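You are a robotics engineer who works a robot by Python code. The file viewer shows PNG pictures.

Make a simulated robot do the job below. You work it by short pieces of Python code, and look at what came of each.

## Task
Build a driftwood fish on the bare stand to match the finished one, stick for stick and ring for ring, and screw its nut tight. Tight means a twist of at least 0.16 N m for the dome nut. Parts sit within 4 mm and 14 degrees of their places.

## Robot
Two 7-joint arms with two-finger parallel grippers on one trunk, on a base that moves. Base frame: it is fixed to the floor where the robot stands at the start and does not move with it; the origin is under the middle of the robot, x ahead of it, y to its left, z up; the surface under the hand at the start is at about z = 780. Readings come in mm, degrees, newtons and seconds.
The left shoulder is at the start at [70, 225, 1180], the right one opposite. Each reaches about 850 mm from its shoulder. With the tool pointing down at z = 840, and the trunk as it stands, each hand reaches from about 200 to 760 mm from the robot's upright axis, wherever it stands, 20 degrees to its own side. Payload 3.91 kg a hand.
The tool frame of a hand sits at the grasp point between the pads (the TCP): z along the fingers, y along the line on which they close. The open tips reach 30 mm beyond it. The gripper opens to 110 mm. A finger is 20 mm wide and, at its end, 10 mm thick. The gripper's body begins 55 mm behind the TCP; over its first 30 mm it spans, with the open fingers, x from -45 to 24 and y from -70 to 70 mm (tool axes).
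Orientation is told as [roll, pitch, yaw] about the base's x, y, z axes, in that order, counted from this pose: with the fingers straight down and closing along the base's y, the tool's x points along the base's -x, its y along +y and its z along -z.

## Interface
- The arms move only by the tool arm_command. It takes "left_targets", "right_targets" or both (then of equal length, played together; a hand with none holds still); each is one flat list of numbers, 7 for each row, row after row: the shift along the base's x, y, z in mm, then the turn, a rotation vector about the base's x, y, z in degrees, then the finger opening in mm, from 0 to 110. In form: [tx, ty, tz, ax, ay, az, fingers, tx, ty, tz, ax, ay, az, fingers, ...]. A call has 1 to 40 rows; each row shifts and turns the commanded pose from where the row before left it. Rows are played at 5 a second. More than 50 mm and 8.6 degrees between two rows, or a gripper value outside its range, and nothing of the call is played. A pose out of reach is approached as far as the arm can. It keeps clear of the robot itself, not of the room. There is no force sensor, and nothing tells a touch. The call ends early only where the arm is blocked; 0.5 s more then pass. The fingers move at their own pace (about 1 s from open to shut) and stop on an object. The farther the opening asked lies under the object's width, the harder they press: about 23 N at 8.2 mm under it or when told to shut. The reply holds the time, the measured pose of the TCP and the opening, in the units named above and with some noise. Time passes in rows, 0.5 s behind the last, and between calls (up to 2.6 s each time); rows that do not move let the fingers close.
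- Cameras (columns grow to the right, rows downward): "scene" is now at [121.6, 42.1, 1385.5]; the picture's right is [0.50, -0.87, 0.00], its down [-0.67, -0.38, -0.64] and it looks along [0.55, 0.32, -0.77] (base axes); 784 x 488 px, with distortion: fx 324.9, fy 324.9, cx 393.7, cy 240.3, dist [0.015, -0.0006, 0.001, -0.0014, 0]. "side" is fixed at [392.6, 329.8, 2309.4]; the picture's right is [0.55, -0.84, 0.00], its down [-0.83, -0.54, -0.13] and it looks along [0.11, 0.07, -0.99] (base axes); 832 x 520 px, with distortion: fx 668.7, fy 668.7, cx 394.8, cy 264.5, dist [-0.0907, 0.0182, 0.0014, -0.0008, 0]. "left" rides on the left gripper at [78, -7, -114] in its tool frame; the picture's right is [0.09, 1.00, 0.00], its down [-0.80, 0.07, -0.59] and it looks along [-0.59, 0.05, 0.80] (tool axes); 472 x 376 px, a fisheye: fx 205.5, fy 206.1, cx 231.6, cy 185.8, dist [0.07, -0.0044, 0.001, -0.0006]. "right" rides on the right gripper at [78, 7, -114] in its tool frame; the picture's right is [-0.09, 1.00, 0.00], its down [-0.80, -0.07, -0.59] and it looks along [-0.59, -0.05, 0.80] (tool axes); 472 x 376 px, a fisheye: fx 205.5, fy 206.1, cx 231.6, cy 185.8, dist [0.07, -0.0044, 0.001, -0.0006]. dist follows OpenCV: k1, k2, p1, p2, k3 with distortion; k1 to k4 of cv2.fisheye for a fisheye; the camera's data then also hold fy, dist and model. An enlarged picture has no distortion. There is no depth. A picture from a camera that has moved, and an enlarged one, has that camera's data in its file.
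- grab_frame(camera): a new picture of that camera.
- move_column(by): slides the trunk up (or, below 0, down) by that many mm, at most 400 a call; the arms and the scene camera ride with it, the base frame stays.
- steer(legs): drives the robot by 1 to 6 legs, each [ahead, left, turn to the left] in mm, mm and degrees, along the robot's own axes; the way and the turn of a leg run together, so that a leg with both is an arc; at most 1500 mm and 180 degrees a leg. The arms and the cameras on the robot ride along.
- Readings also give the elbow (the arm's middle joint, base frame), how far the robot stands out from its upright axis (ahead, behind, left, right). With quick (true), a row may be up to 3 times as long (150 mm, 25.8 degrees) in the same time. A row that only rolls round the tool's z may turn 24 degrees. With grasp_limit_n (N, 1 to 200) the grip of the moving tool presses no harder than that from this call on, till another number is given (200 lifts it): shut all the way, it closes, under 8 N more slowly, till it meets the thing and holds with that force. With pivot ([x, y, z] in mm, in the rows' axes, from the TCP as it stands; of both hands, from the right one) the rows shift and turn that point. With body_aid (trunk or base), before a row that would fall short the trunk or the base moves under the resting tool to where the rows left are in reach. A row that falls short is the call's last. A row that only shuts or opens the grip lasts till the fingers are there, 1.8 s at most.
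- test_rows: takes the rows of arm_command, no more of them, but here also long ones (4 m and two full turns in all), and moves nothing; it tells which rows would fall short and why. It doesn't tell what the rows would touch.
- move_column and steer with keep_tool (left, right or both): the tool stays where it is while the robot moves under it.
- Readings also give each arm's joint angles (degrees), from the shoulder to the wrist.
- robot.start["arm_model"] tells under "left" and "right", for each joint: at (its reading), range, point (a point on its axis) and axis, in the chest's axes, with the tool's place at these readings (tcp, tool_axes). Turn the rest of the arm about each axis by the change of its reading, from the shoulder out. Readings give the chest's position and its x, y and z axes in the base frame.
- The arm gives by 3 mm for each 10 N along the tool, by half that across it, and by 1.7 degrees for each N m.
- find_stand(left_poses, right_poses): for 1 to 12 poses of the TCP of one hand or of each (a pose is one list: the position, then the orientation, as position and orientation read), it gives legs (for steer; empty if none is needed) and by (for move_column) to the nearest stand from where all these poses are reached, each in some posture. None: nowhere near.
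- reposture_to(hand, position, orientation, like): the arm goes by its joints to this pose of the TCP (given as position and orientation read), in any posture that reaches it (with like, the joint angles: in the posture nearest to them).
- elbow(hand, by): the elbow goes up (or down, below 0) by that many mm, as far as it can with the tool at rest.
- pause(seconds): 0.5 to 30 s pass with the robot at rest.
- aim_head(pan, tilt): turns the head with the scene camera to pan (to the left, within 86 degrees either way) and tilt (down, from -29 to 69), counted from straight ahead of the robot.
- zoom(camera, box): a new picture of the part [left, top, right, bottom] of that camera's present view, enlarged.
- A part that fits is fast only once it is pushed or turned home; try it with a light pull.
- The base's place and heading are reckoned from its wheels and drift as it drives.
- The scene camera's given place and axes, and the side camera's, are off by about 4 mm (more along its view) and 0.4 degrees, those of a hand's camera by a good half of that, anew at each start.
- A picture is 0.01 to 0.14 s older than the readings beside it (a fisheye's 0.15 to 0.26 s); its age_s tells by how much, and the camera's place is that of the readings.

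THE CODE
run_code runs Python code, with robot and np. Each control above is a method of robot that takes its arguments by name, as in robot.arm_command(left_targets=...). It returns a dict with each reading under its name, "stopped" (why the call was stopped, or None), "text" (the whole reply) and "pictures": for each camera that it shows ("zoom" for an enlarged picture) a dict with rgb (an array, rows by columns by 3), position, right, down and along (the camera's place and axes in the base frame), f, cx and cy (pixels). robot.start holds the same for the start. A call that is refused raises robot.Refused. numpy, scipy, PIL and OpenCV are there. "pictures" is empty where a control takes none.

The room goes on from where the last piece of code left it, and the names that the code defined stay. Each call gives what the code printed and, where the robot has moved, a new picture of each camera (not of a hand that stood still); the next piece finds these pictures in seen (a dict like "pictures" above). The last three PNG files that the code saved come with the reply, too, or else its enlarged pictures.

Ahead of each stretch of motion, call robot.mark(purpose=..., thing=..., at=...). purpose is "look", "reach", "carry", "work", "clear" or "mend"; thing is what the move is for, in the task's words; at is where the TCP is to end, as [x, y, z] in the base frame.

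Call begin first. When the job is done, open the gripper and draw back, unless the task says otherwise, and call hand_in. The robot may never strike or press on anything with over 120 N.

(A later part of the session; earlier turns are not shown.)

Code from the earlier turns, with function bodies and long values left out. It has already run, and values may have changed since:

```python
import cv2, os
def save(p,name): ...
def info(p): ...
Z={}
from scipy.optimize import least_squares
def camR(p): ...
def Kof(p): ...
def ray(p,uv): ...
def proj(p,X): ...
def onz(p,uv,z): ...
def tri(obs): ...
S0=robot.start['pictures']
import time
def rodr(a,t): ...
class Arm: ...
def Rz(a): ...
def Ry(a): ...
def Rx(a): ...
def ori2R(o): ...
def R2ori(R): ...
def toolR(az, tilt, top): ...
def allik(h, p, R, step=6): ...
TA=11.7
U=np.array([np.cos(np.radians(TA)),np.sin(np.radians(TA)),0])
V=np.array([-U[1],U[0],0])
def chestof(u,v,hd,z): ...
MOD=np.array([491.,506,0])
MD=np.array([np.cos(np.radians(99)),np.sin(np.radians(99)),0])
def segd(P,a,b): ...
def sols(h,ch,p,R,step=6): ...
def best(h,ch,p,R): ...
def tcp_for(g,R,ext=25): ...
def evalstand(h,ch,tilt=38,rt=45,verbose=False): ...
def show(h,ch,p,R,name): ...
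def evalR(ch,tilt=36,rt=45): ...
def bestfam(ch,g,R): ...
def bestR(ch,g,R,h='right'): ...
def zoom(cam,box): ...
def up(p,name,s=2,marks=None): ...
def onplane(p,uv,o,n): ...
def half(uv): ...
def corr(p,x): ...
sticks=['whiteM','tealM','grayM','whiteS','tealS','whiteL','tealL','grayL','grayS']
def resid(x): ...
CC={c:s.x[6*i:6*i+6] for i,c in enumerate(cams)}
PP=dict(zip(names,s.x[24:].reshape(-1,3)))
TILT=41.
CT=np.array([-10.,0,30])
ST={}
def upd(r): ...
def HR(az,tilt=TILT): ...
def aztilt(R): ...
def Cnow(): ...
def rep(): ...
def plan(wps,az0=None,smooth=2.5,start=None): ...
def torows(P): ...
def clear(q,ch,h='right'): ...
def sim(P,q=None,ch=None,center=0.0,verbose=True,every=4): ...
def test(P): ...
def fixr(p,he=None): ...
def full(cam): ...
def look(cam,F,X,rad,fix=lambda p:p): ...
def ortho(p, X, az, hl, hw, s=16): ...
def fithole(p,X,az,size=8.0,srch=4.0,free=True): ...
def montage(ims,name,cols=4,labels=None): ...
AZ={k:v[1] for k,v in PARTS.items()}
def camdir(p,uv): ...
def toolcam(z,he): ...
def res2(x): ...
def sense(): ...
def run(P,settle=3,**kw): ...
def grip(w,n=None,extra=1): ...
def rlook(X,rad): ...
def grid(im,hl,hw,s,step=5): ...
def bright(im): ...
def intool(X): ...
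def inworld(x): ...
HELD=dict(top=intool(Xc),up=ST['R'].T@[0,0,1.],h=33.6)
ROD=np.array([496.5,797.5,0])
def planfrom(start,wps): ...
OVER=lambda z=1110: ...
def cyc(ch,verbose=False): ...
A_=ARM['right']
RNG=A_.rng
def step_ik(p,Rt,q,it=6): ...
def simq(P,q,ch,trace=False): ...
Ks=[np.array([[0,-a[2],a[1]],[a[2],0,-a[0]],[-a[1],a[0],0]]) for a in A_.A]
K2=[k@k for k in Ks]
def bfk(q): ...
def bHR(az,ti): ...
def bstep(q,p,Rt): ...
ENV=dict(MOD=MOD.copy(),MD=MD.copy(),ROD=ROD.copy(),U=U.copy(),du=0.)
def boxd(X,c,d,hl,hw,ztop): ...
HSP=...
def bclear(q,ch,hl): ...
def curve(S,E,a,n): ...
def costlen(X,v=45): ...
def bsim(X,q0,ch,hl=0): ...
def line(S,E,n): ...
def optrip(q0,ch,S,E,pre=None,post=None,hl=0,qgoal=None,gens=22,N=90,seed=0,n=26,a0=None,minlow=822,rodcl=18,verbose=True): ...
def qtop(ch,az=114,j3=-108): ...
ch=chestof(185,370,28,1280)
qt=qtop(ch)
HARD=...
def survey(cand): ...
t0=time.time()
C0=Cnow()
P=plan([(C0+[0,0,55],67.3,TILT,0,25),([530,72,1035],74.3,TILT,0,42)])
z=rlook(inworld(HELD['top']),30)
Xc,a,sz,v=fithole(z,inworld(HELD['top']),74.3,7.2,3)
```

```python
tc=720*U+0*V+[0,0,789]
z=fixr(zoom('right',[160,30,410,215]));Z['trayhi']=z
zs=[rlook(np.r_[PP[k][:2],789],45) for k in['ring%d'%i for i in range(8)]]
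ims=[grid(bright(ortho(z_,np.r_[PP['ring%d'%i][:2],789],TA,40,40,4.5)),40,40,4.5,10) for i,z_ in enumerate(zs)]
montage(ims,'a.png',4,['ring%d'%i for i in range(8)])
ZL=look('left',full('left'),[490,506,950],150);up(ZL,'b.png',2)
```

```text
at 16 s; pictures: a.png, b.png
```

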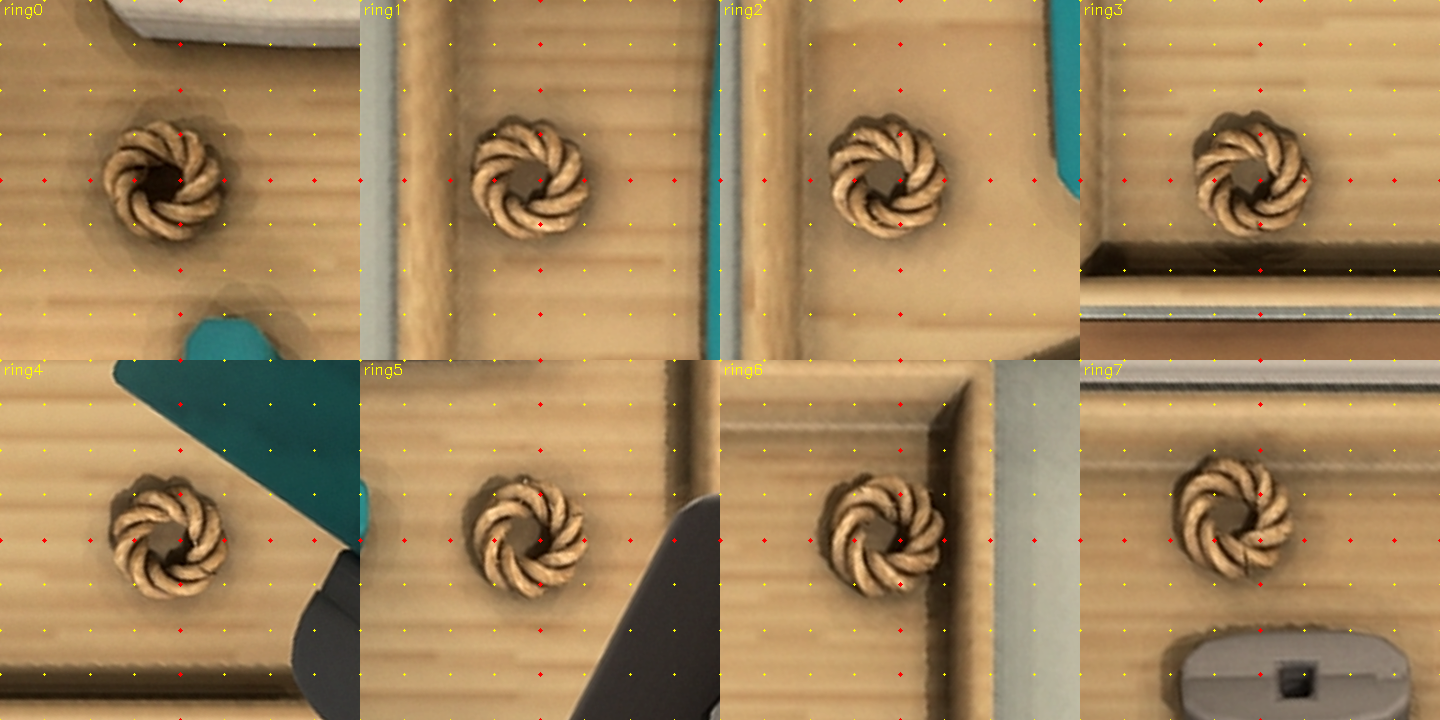

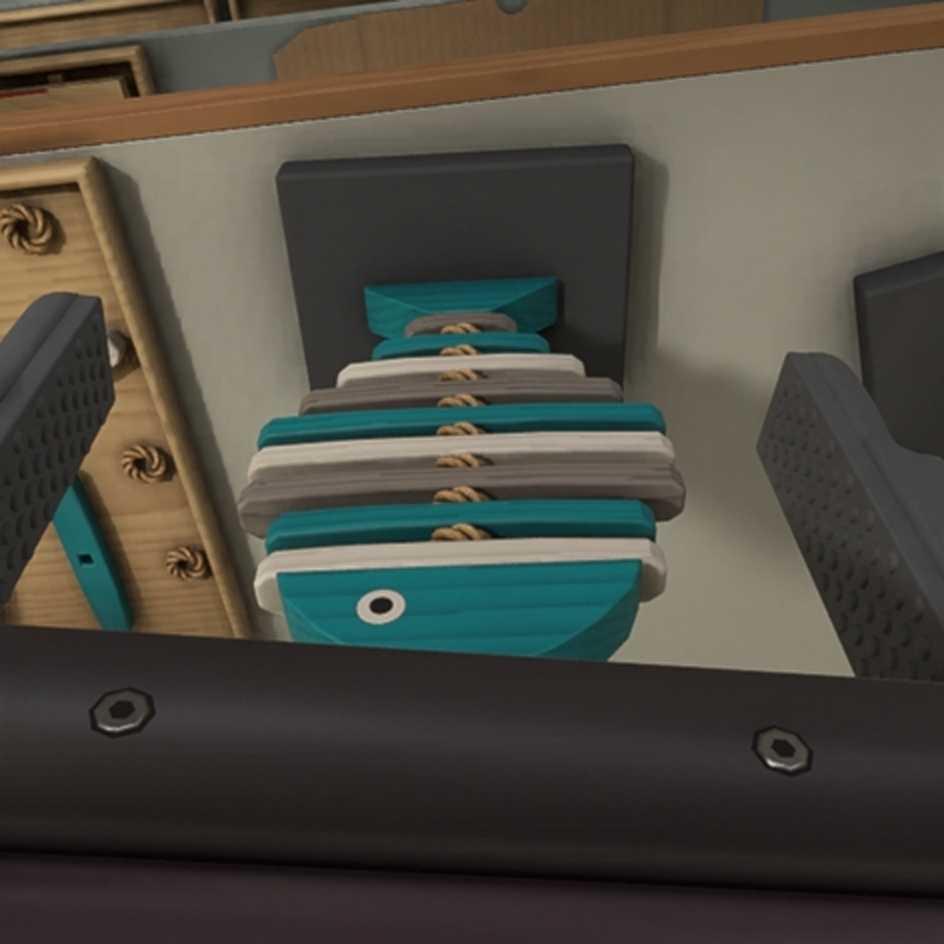

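```python
for i,(du,dv) in enumerate([(0,3.7),(.3,2.2),(.7,2.7),(.3,2),(-.7,2.5),(.2,2),(.7,4),(5,5.7)]):PP['ring%d'%i]=PP['ring%d'%i]+du*U+dv*V
for k in sticks+['head']:PP[k]=PP[k]+[-2.3,0.6,0]
goal=185*U+370*V;d=Rz(-39.7)@(goal-np.array([0,4,0]));print(goal,d)
r=upd(robot.steer(legs=[[0,0,39.7],[float(d[0]),float(d[1]),0]]));print(r['text'])
r=upd(robot.aim_head(pan=-12,tilt=47));sense();rep()
```

```text
[106.1 399.8   0. ] [334.5 236.8   0. ]
t: 21.1
left_position: [50.8, 1009.2, 1116.8]
left_orientation: [-0.3, 0.3, 40.8]
left_gripper_width: 110.1
left_joint angles: [6.5, 122.1, -10.2, 106.2, -77.8, 30.0, 104.7]
left_elbow: [-167.1, 804.9, 1416.5]
right_position: [457.0, 784.9, 1143.2]
right_orientation: [0.0, 41.0, -64.9]
right_gripper_width: 21.9
right_joint angles: [110.0, 30.0, -100.4, 98.5, -44.1, 17.3, -83.9]
right_elbow: [574.1, 332.8, 1350.7]
trunk travel left (down, up): [-754.0, 186.0]
robot x, y, heading: [93.6, 394.8, 40.6]
stands out: [579.0, 265.0, 564.0, 424.0]
chest position: [96.3, 400.4, 1259.2]
chest axes: [[0.7587, 0.6514, -0.0047], [-0.6514, 0.7587, -0.0022], [0.0021, 0.0047, 1.0]]
head pan, tilt: [25.0, 14.9]
t 22.5 C [ 450.1  794.4 1114. ] az 115.0 tilt 41.1 roll 0.0 w 21.9 q [ 110   30 -100   99  -44   17  -84] E [ 574  333 1351] chz 1258.8 stop None
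at 22 s; pictures: scene, right, left, side
```

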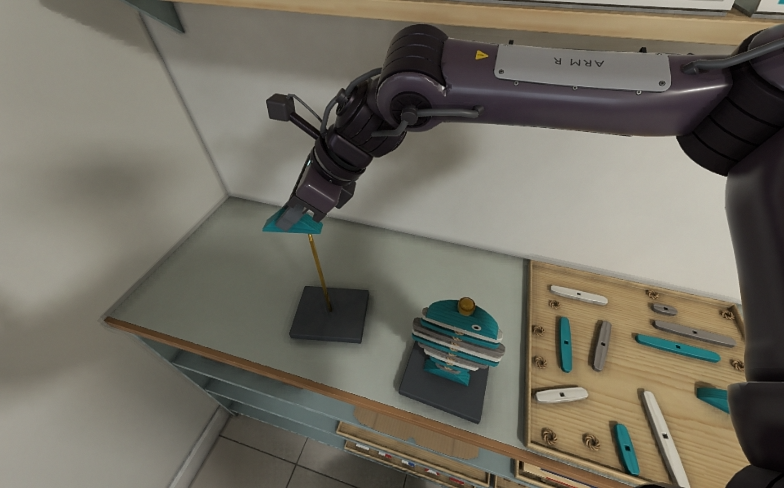

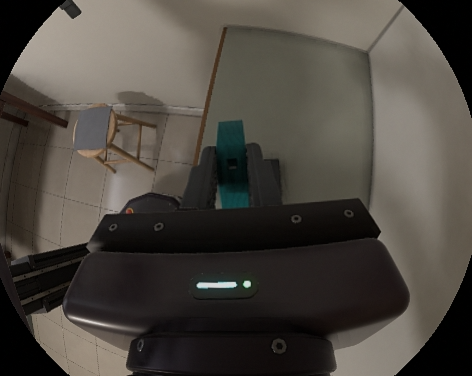

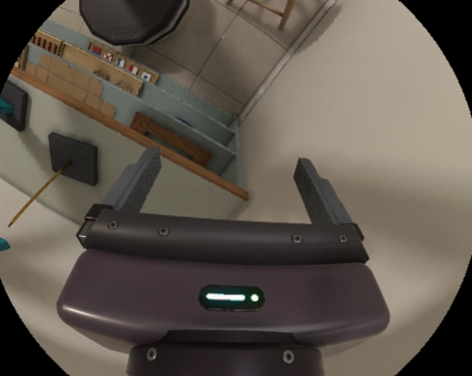

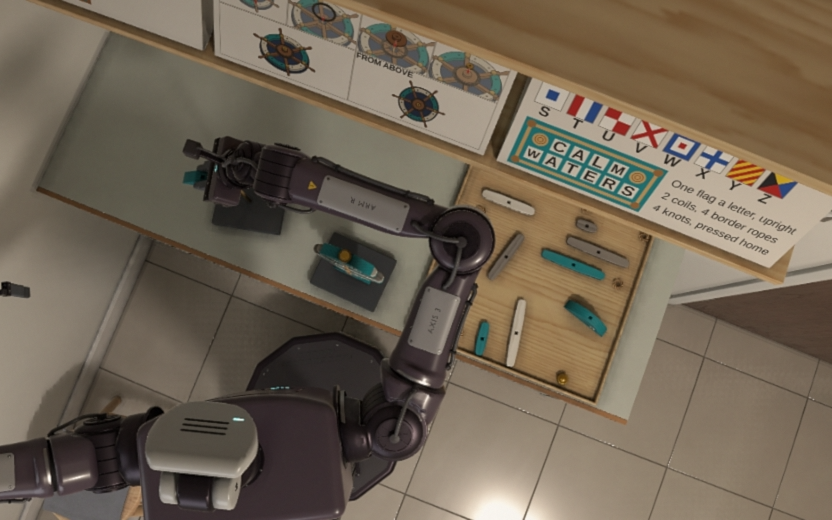

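```python
Ms=camR(S0['scene']);HS=np.r_[Ms@CC['sc'][:3],Ms@CC['sc'][3:]];Ml=camR(S0['left']);HL=np.r_[Ml@CC['l'][:3],Ml@CC['l'][3:]]
fixs=lambda p:fixr(p,HS);fixl=lambda p:fixr(p,HL)
FS=full('scene');FL=full('left')
ims=[];pairs=[]
for k in['whiteM','tealM','grayM','whiteS','tealS','whiteL','tealL','grayL','grayS']:
    z=look('scene',FS,PP[k],25,fixs);Xc,a,sz,v=fithole(fixs(z),PP[k],AZ[k],7.2,12,free=False);ims.append(v);pairs.append((k,PP[k],Xc,z));print(k,Xc-PP[k])
montage(ims,'a.png',5)
tip=np.array([496.5,797.5,1058]);zs=look('scene',FS,tip,40,fixs);zl=look('left',FL,tip,40,fixl);zr=rlook(tip,40)
up(zs,'b.png',2,proj(fixs(zs),tip));montage([cv2.resize(zl['rgb'],None,fx=1.5,fy=1.5),cv2.resize(zr['rgb'],None,fx=1.5,fy=1.5)],'c.png');print(proj(zr,tip)*1.5,proj(fixl(zl),tip)*1.5)
```

```text
whiteM [-5.6  5.1  0. ]
tealM [-5.6  3.   0. ]
grayM [-4.9  3.6  0. ]
whiteS [-5.1  2.2  0. ]
tealS [-3.7  2.1  0. ]
whiteL [-3.7  3.4  0. ]
tealL [-3.7  5.3  0. ]
grayL [-3.1  6.6  0. ]
grayS [-3.1  6.7  0. ]
[[337.9 352. ]] [[241.9 324.4]]
at 22 s; pictures: b.png, c.png
```

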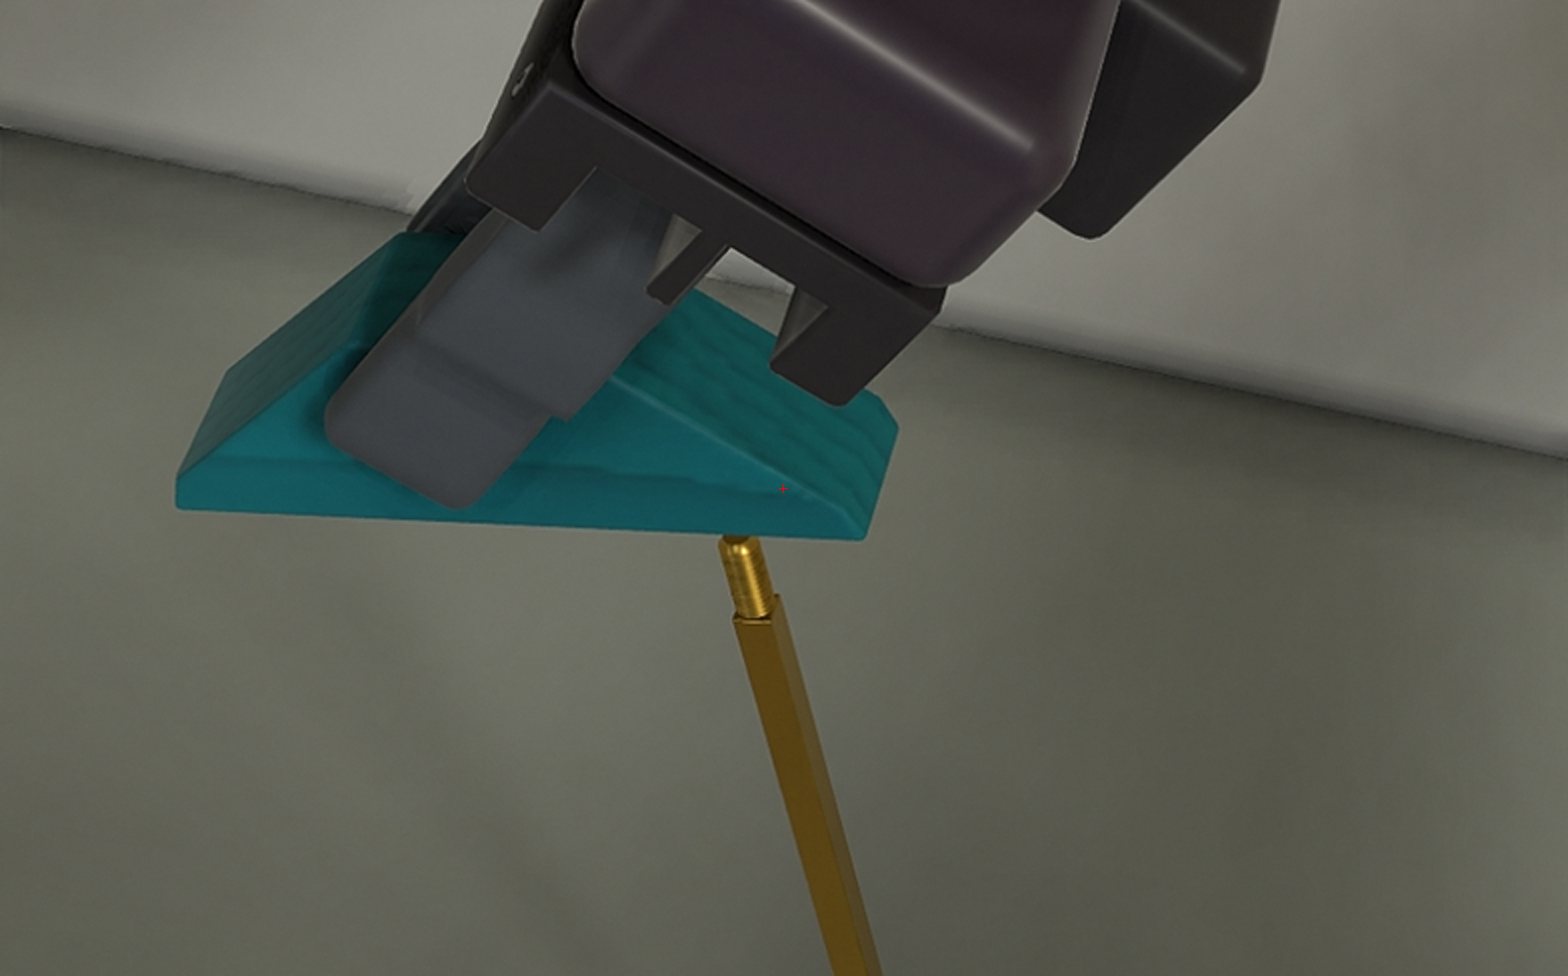

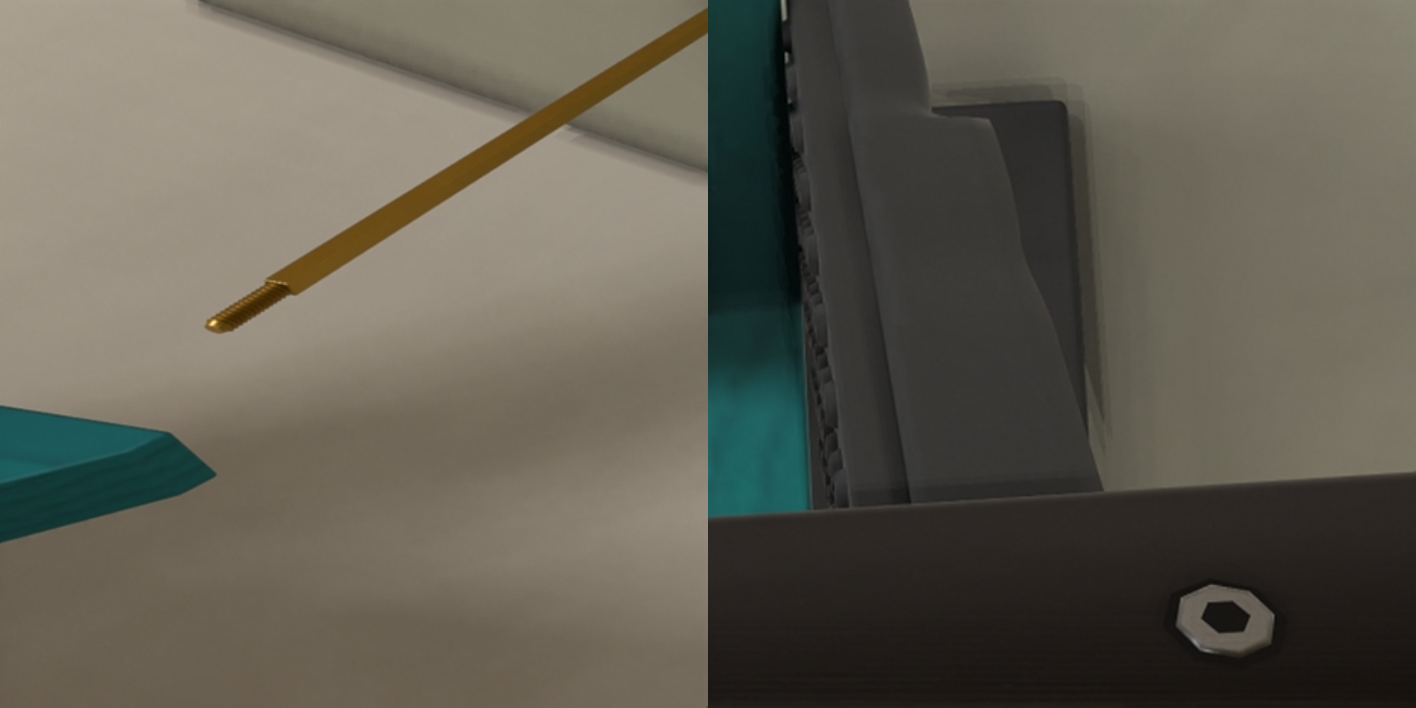

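```python
tip0,e=tri([(fixs(zs),half((735,537))),(fixl(zl),(np.array([209.,326])+.5)/1.5-.5)]);print(tip0,e)
sh0,e=tri([(fixs(zs),half((757,608))),(fixl(zl),(np.array([282.,286])+.5)/1.5-.5)]);print(sh0,e)
d=Rz(114)[:,0];n=Rz(114)[:,1]
P=plan([(np.r_[tip0[:2],1088]-30*d+22*n,114,TILT,0,15)],smooth=2)
run(P,settle=3)
zr=rlook(tip0,30);up(zr,'a.png',2,proj(zr,tip0))
```

```text
[ 483.5  795.6 1063.4] [2.25, 2.25]
[ 484.6  796.3 1047.5] [2.51, 2.51]
t 24.3 C [ 476.4  759.5 1088.1] az 114.1 tilt 40.9 roll -0.1 w 21.9 q [ 108   38 -102  103  -43   16  -87] E [ 582  299 1334] chz 1258.8 stop None
   off target [0.8 0.3 0.2] reading-cam [-0.8  0.1  1.1]
at 24 s; pictures: scene, right, side, a.png
```

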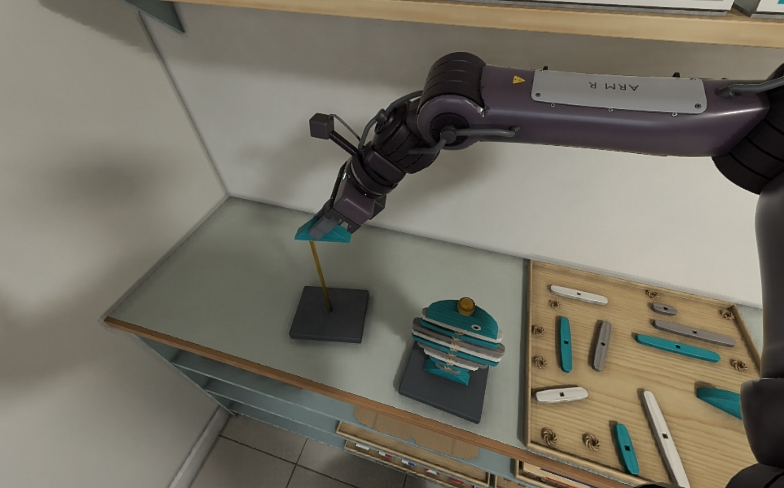

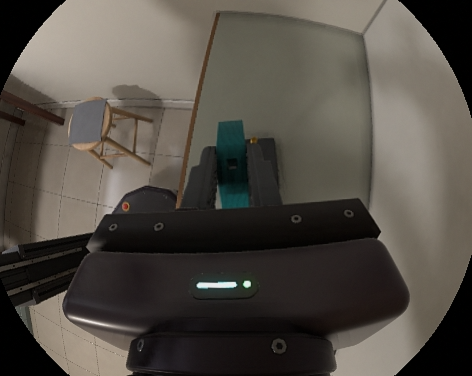

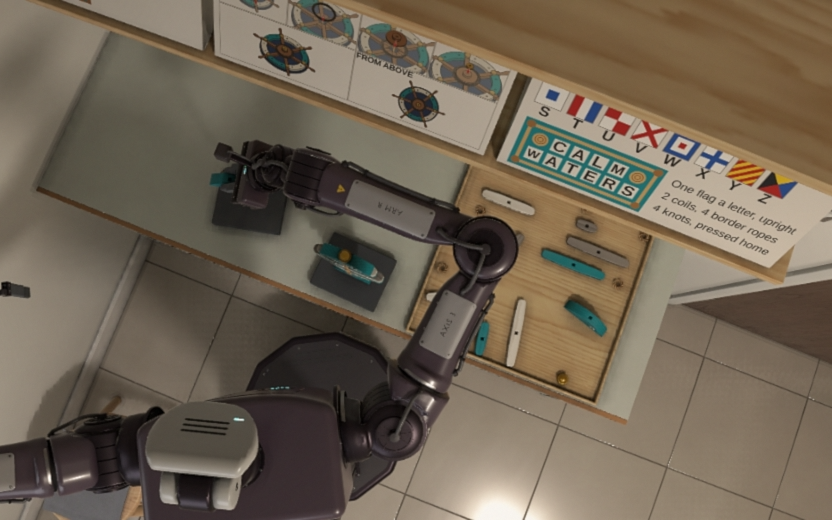

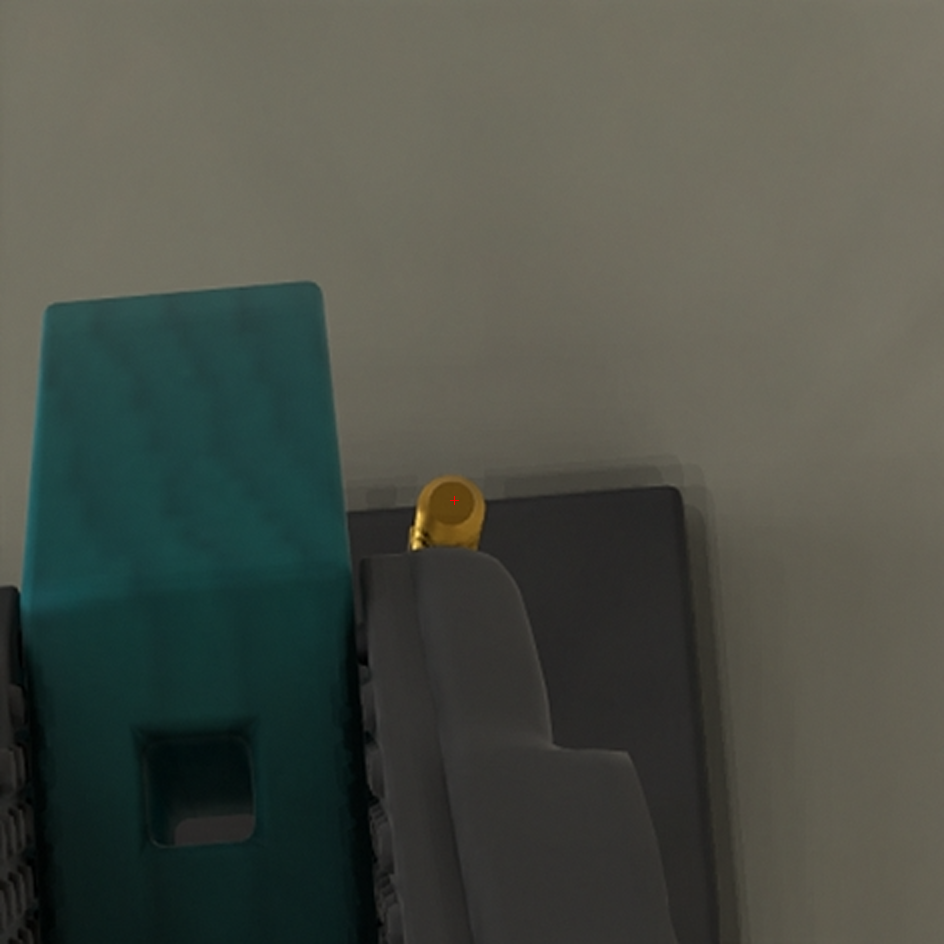

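```python
FS=full('scene');FL=full('left')
top=inworld(HELD['top']);az=aztilt(ST['R'])[0];d=Rz(az)[:,0];n=Rz(az)[:,1]
cor=np.array([top+[0,0,-33.6]+a*45.5*d+b*11*n for a in(1,-1) for b in(1,-1)]);print(cor)
zs2=look('scene',FS,top+[0,0,-40],62,fixs);zl2=look('left',FL,top+[0,0,-40],62,fixl)
up(zs2,'b.png',2,proj(fixs(zs2),np.r_[cor,[tip0]]));up(zl2,'c.png',2,proj(fixl(zl2),np.r_[cor,[tip0]]))
print(proj(fixs(zs2),np.r_[cor,[tip0]])*2+.5,proj(fixl(zl2),np.r_[cor,[tip0]])*2+.5)
montage([grid(bright(ortho(zr,top+[0,0,-28.6]+40*d,az,12,20,20)),12,20,20),grid(bright(ortho(zr,top,az,12,20,20)),12,20,20),grid(bright(ortho(zr,tip0,az,8,8,30)),8,8,30,1)],'a.png',2)
```

```text
[[ 448.9  795.3 1075.4]
 [ 469.   804.3 1075.4]
 [ 486.1  712.2 1075.4]
 [ 506.2  721.2 1075.4]]
[[ 429.5  496.8]
 [ 474.8  382.6]
 [1088.5  534. ]
 [1116.   417.6]
 [ 606.   398.4]] [[ 256.   527.2]
 [ 329.4  602.8]
 [-515.8  379.5]
 [-398.2  468.4]
 [ 350.6  558.9]]
at 24 s; pictures: b.png, c.png, a.png
```

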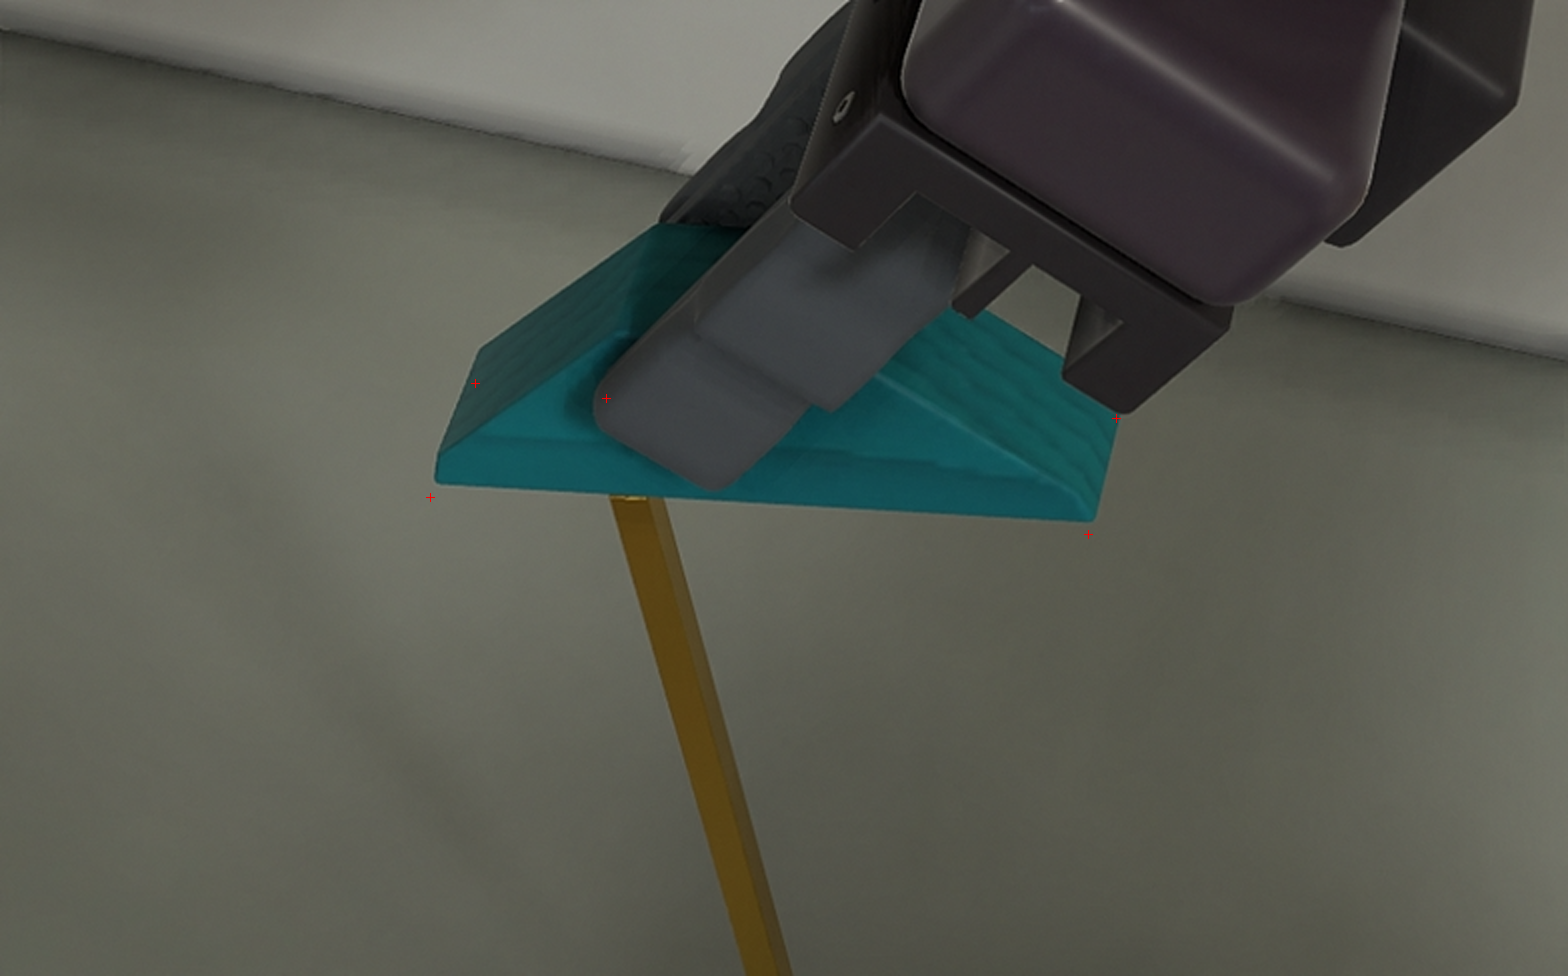

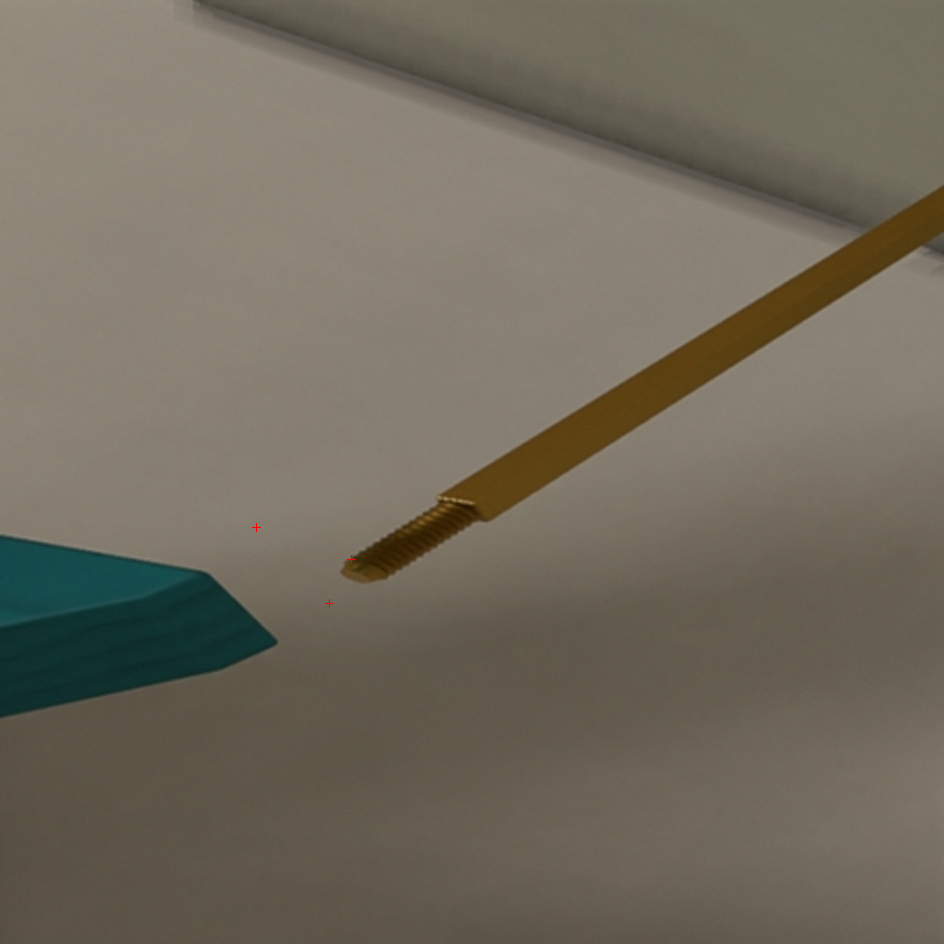

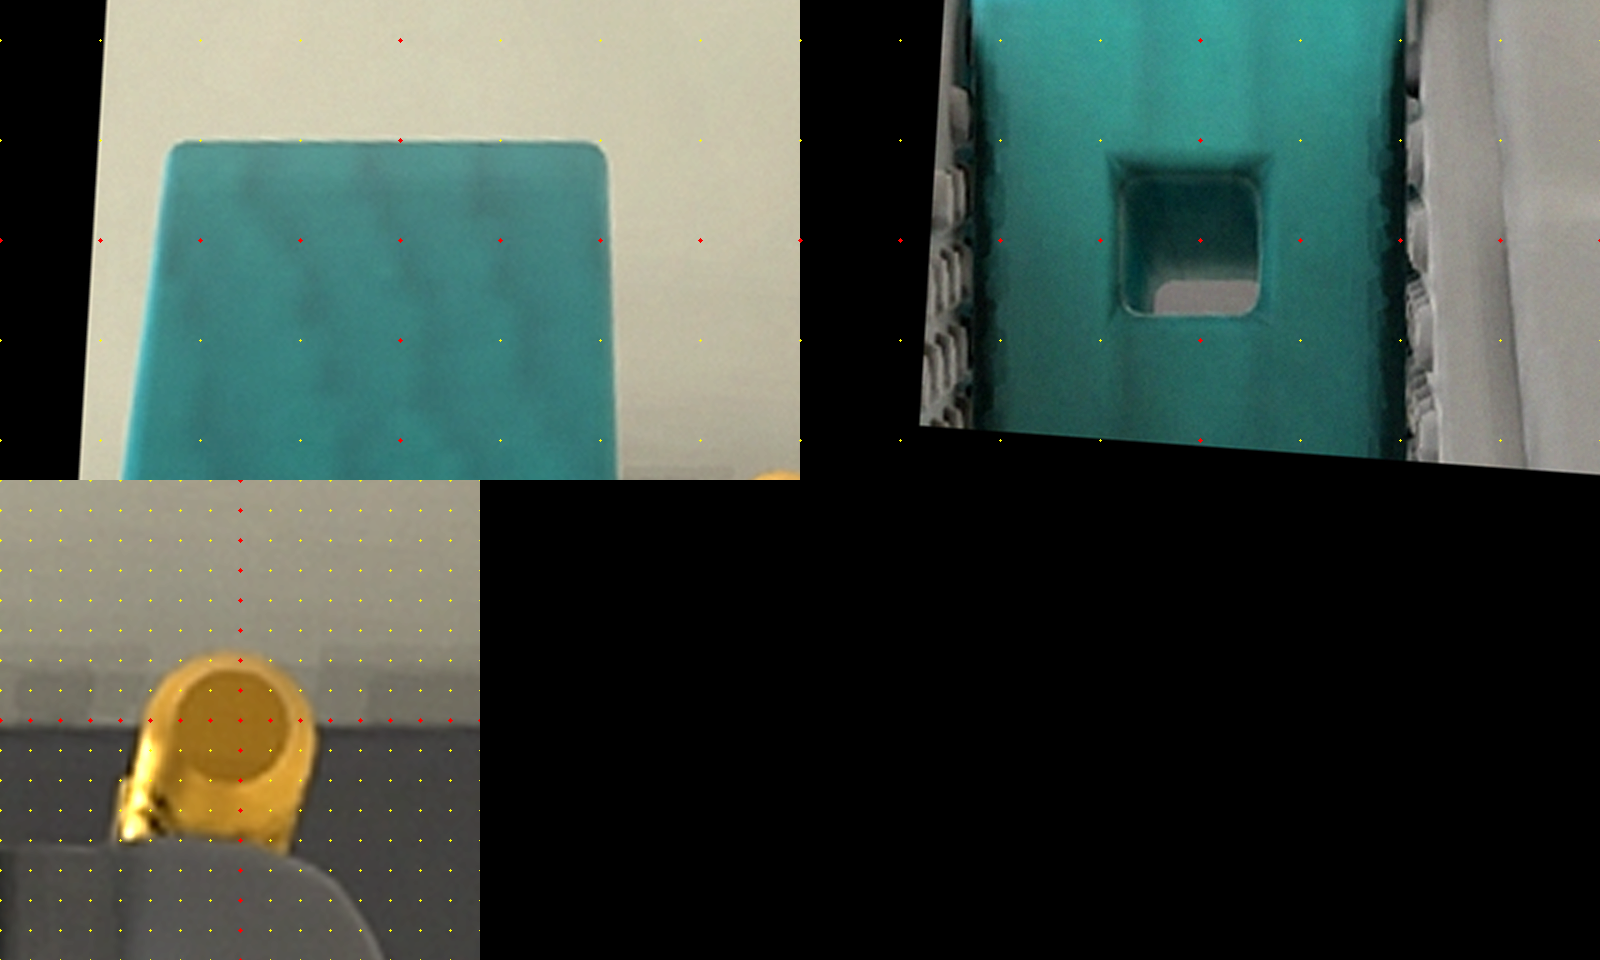

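```python
def tie(p,Xs,uvs):
    # turn the camera a little so that known points fall on their pixels
    f=lambda x:np.r_[(proj(fixr(p,np.r_[0,0,0,x]),Xs)-uvs).ravel(),x[2]*30]
    o=least_squares(f,np.zeros(3));return np.r_[0,0,0,o.x],o.fun.round(1)
ts_,e1=tie(fixs(zs2),cor[[0,2]],half([(435.5,483),(1094.5,521.5)]));tl_,e2=tie(fixl(zl2),cor[[0,1]],half([(207,571),(279,643)]));print(ts_.round(2).tolist(),e1,tl_.round(2).tolist(),e2)
HS=HS+ts_;HL=HL+tl_
tipR=tip0-0.15*d+0.27*n
X,e=tri([(zr,proj(zr,tipR)[0]),(fixl(zl2),half((347,575)))]);print('right+left',X,e)
X,e=tri([(zr,proj(zr,tipR)[0]),(fixs(zs),half((734,536)))]);print('right+scene',X,e)
X,e=tri([(fixl(zl2),half((347,575))),(fixs(zs),half((734,536)))]);print('left+scene',X,e)
X,e=tri([(fixl(zl2),half((465,508))),(fixs(zs),half((757,608)))]);print('shoulder',X,e)
zs3=look('scene',FS,[485,796,805],110,fixs);up(zs3,'b.png',1.5)
montage([grid(bright(ortho(fixs(zs3),[485,796,802],24,80,100,5)),80,100,5,10)],'a.png')
```

```text
[0.0, 0.0, 0.0, -0.19, -0.08, -0.0] [ 0.1  0.3 -0.1 -0.3 -0.1] [0.0, 0.0, 0.0, 1.29, 0.3, 0.0] [-0.1 -1.3  0.1  1.3  0. ]
right+left [ 482.9  796.5 1058.2] [0.5, 0.5]
right+scene [ 483.   797.2 1057.5] [0.07, 0.07]
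left+scene [ 482.4  796.3 1058.3] [0.17, 0.17]
shoulder [ 483.2  796.6 1042.1] [0.13, 0.13]
at 24 s; pictures: b.png, a.png
```

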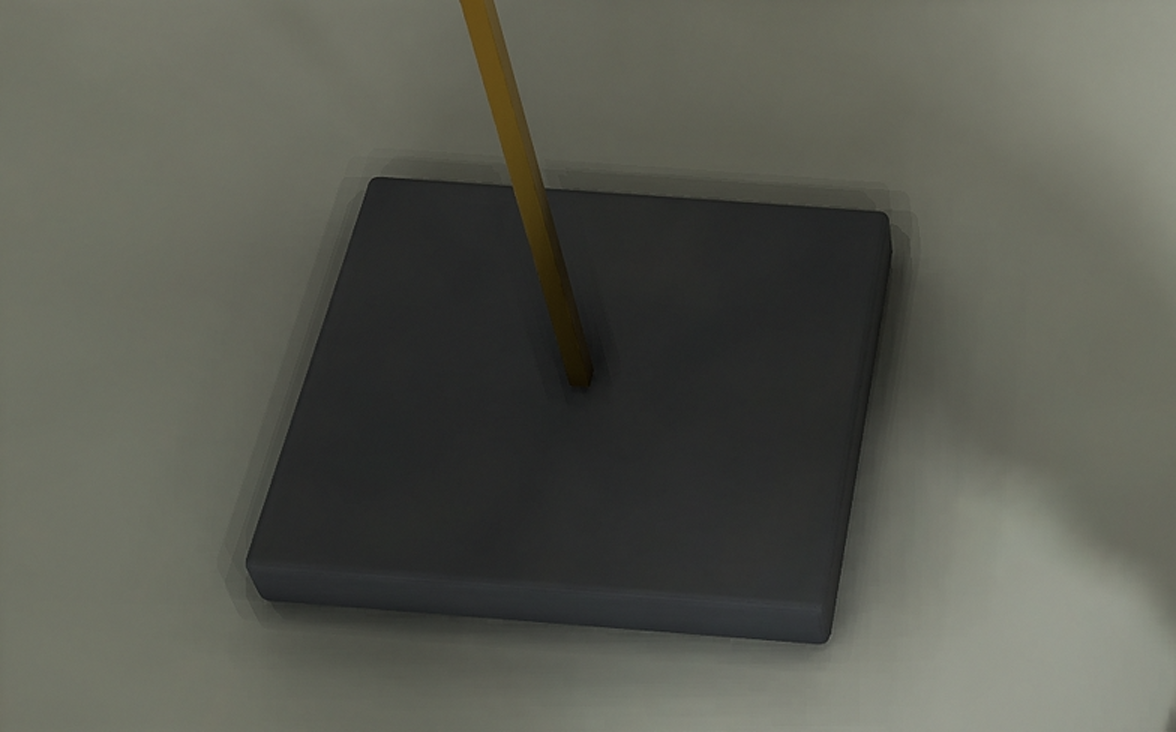

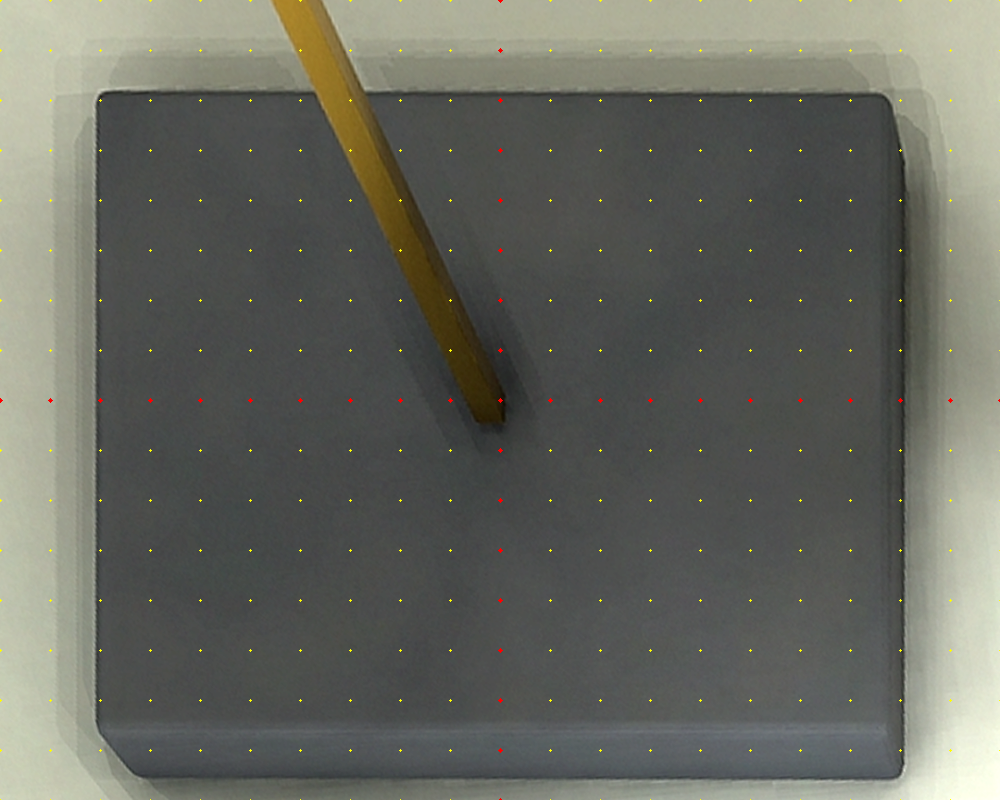

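```python
TIP=np.array([482.9,796.9,1058.]);ZB=802.
HELD['top']=intool(top+0.45*n+0.1*d)
def bot():return HELD['top']-HELD['h']*HELD['up']
def Cfor(X,az,x=None,tilt=TILT):return np.array(X,float)-HR(az,tilt)@((bot() if x is None else x)-CT)
def err_():
    b=inworld(bot());az=aztilt(ST['R'])[0];e=b-TIP
    print('   hole bottom - tip: along %.2f left %.2f up %.2f'%(e@Rz(az)[:,0],e@Rz(az)[:,1],e[2]),' lean',np.degrees(ST['R']@HELD['up'])[:2].round(1).tolist());return e
P=plan([(Cfor(TIP+[0,0,14],114),114,TILT,0,15),(Cfor(TIP+[0,0,6],114),114,TILT,0,8)],smooth=2)
run(P,settle=3);err_()
zr=rlook(TIP,25);up(zr,'a.png',2,proj(zr,TIP))
zl=look('left',full('left'),TIP,30,fixl);up(zl,'c.png',1.5,proj(fixl(zl),[TIP,inworld(bot())]))
```

```text
t 26.2 C [ 482.9  797.8 1076.9] az 113.9 tilt 40.9 roll -0.0 w 21.9 q [ 106   31 -103   95  -42   16  -89] E [ 578  333 1330] chz 1258.8 stop None
   off target [ 0.8 -0.5  0.1] reading-cam [-0.3  0.9  0.8]
   hole bottom - tip: along -0.80 left -0.49 up 6.12  lean [-0.0, 0.2]
at 26 s; pictures: scene, right, side, a.png, c.png
```

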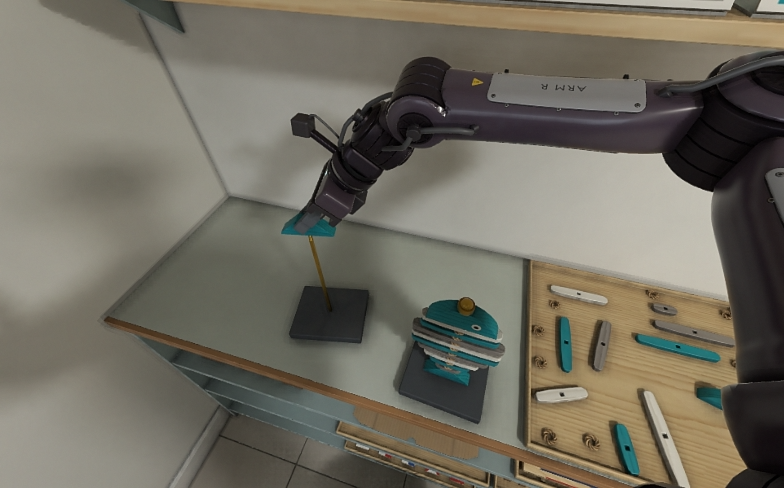

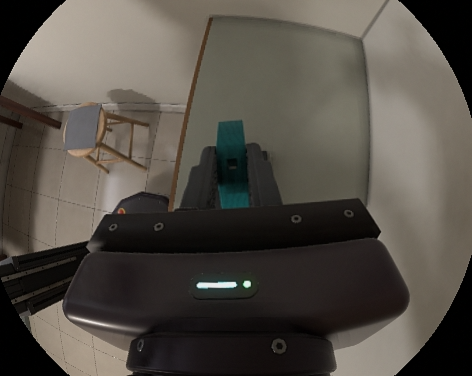

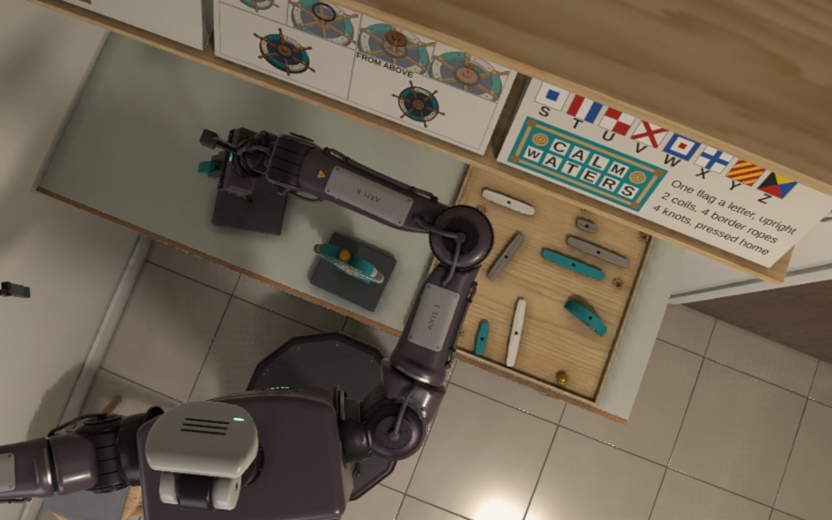

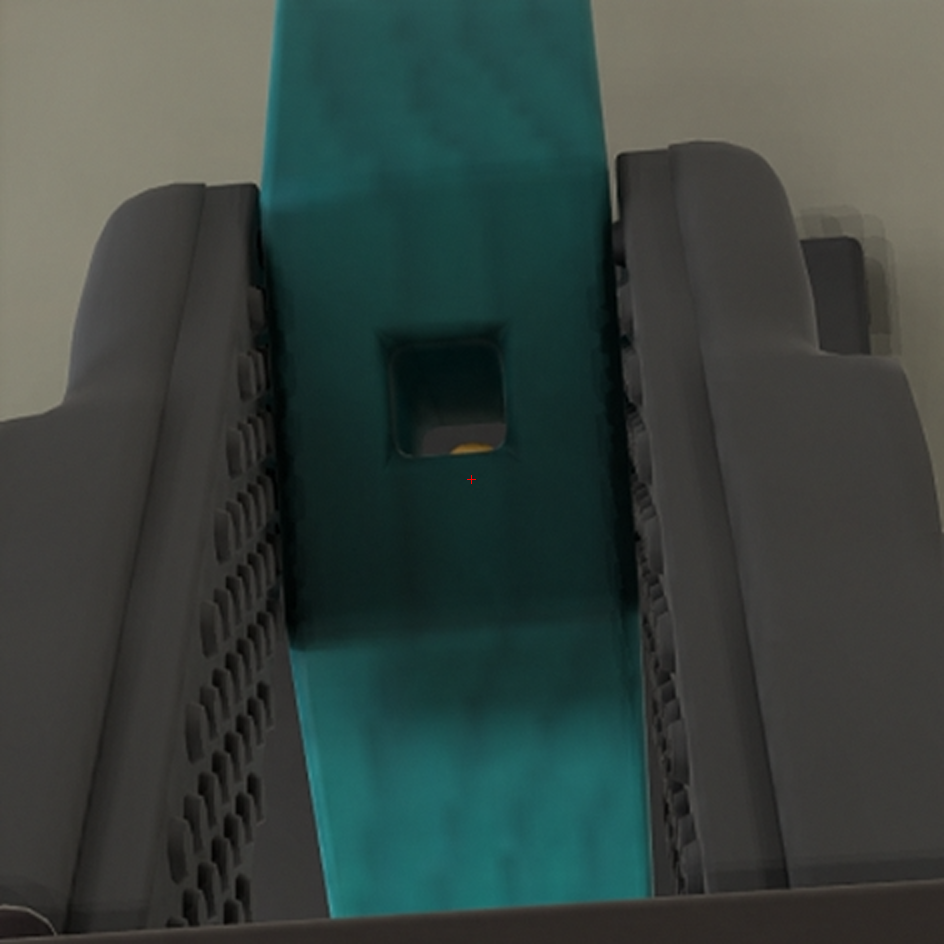

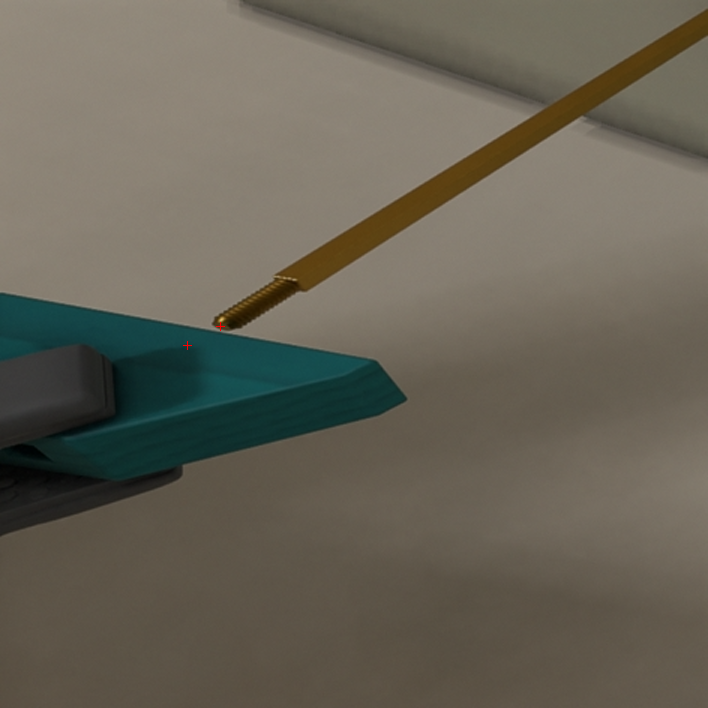

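```python
P=plan([(Cfor(TIP+[0,0,4],114),114,TILT,0,2),(Cfor(TIP+[0,0,-18],114),114,TILT,0,4),(Cfor(TIP+[0,0,-45],114),114,TILT,0,7)],smooth=1.5)
run(P,settle=1);err_()
zr=rlook(inworld(HELD['top']),25);up(zr,'a.png',2,proj(zr,[TIP,inworld(HELD['top'])]))
zl=look('left',full('left'),TIP,30,fixl);up(zl,'c.png',1.5,proj(fixl(zl),[TIP,inworld(bot())]))
```

```text
t 28.9 C [ 480.5  799.8 1026.3] az 114.0 tilt 40.9 roll -0.1 w 21.9 q [ 101   30 -105   94  -38   13  -92] E [ 581  342 1305] chz 1258.9 stop None
   off target [-1.7  1.5  0.5] reading-cam [ 1.4 -1.   0.3]
   hole bottom - tip: along 1.97 left 0.95 up -44.48  lean [-0.0, 0.2]
at 29 s; pictures: scene, right, side, a.png, c.png
```

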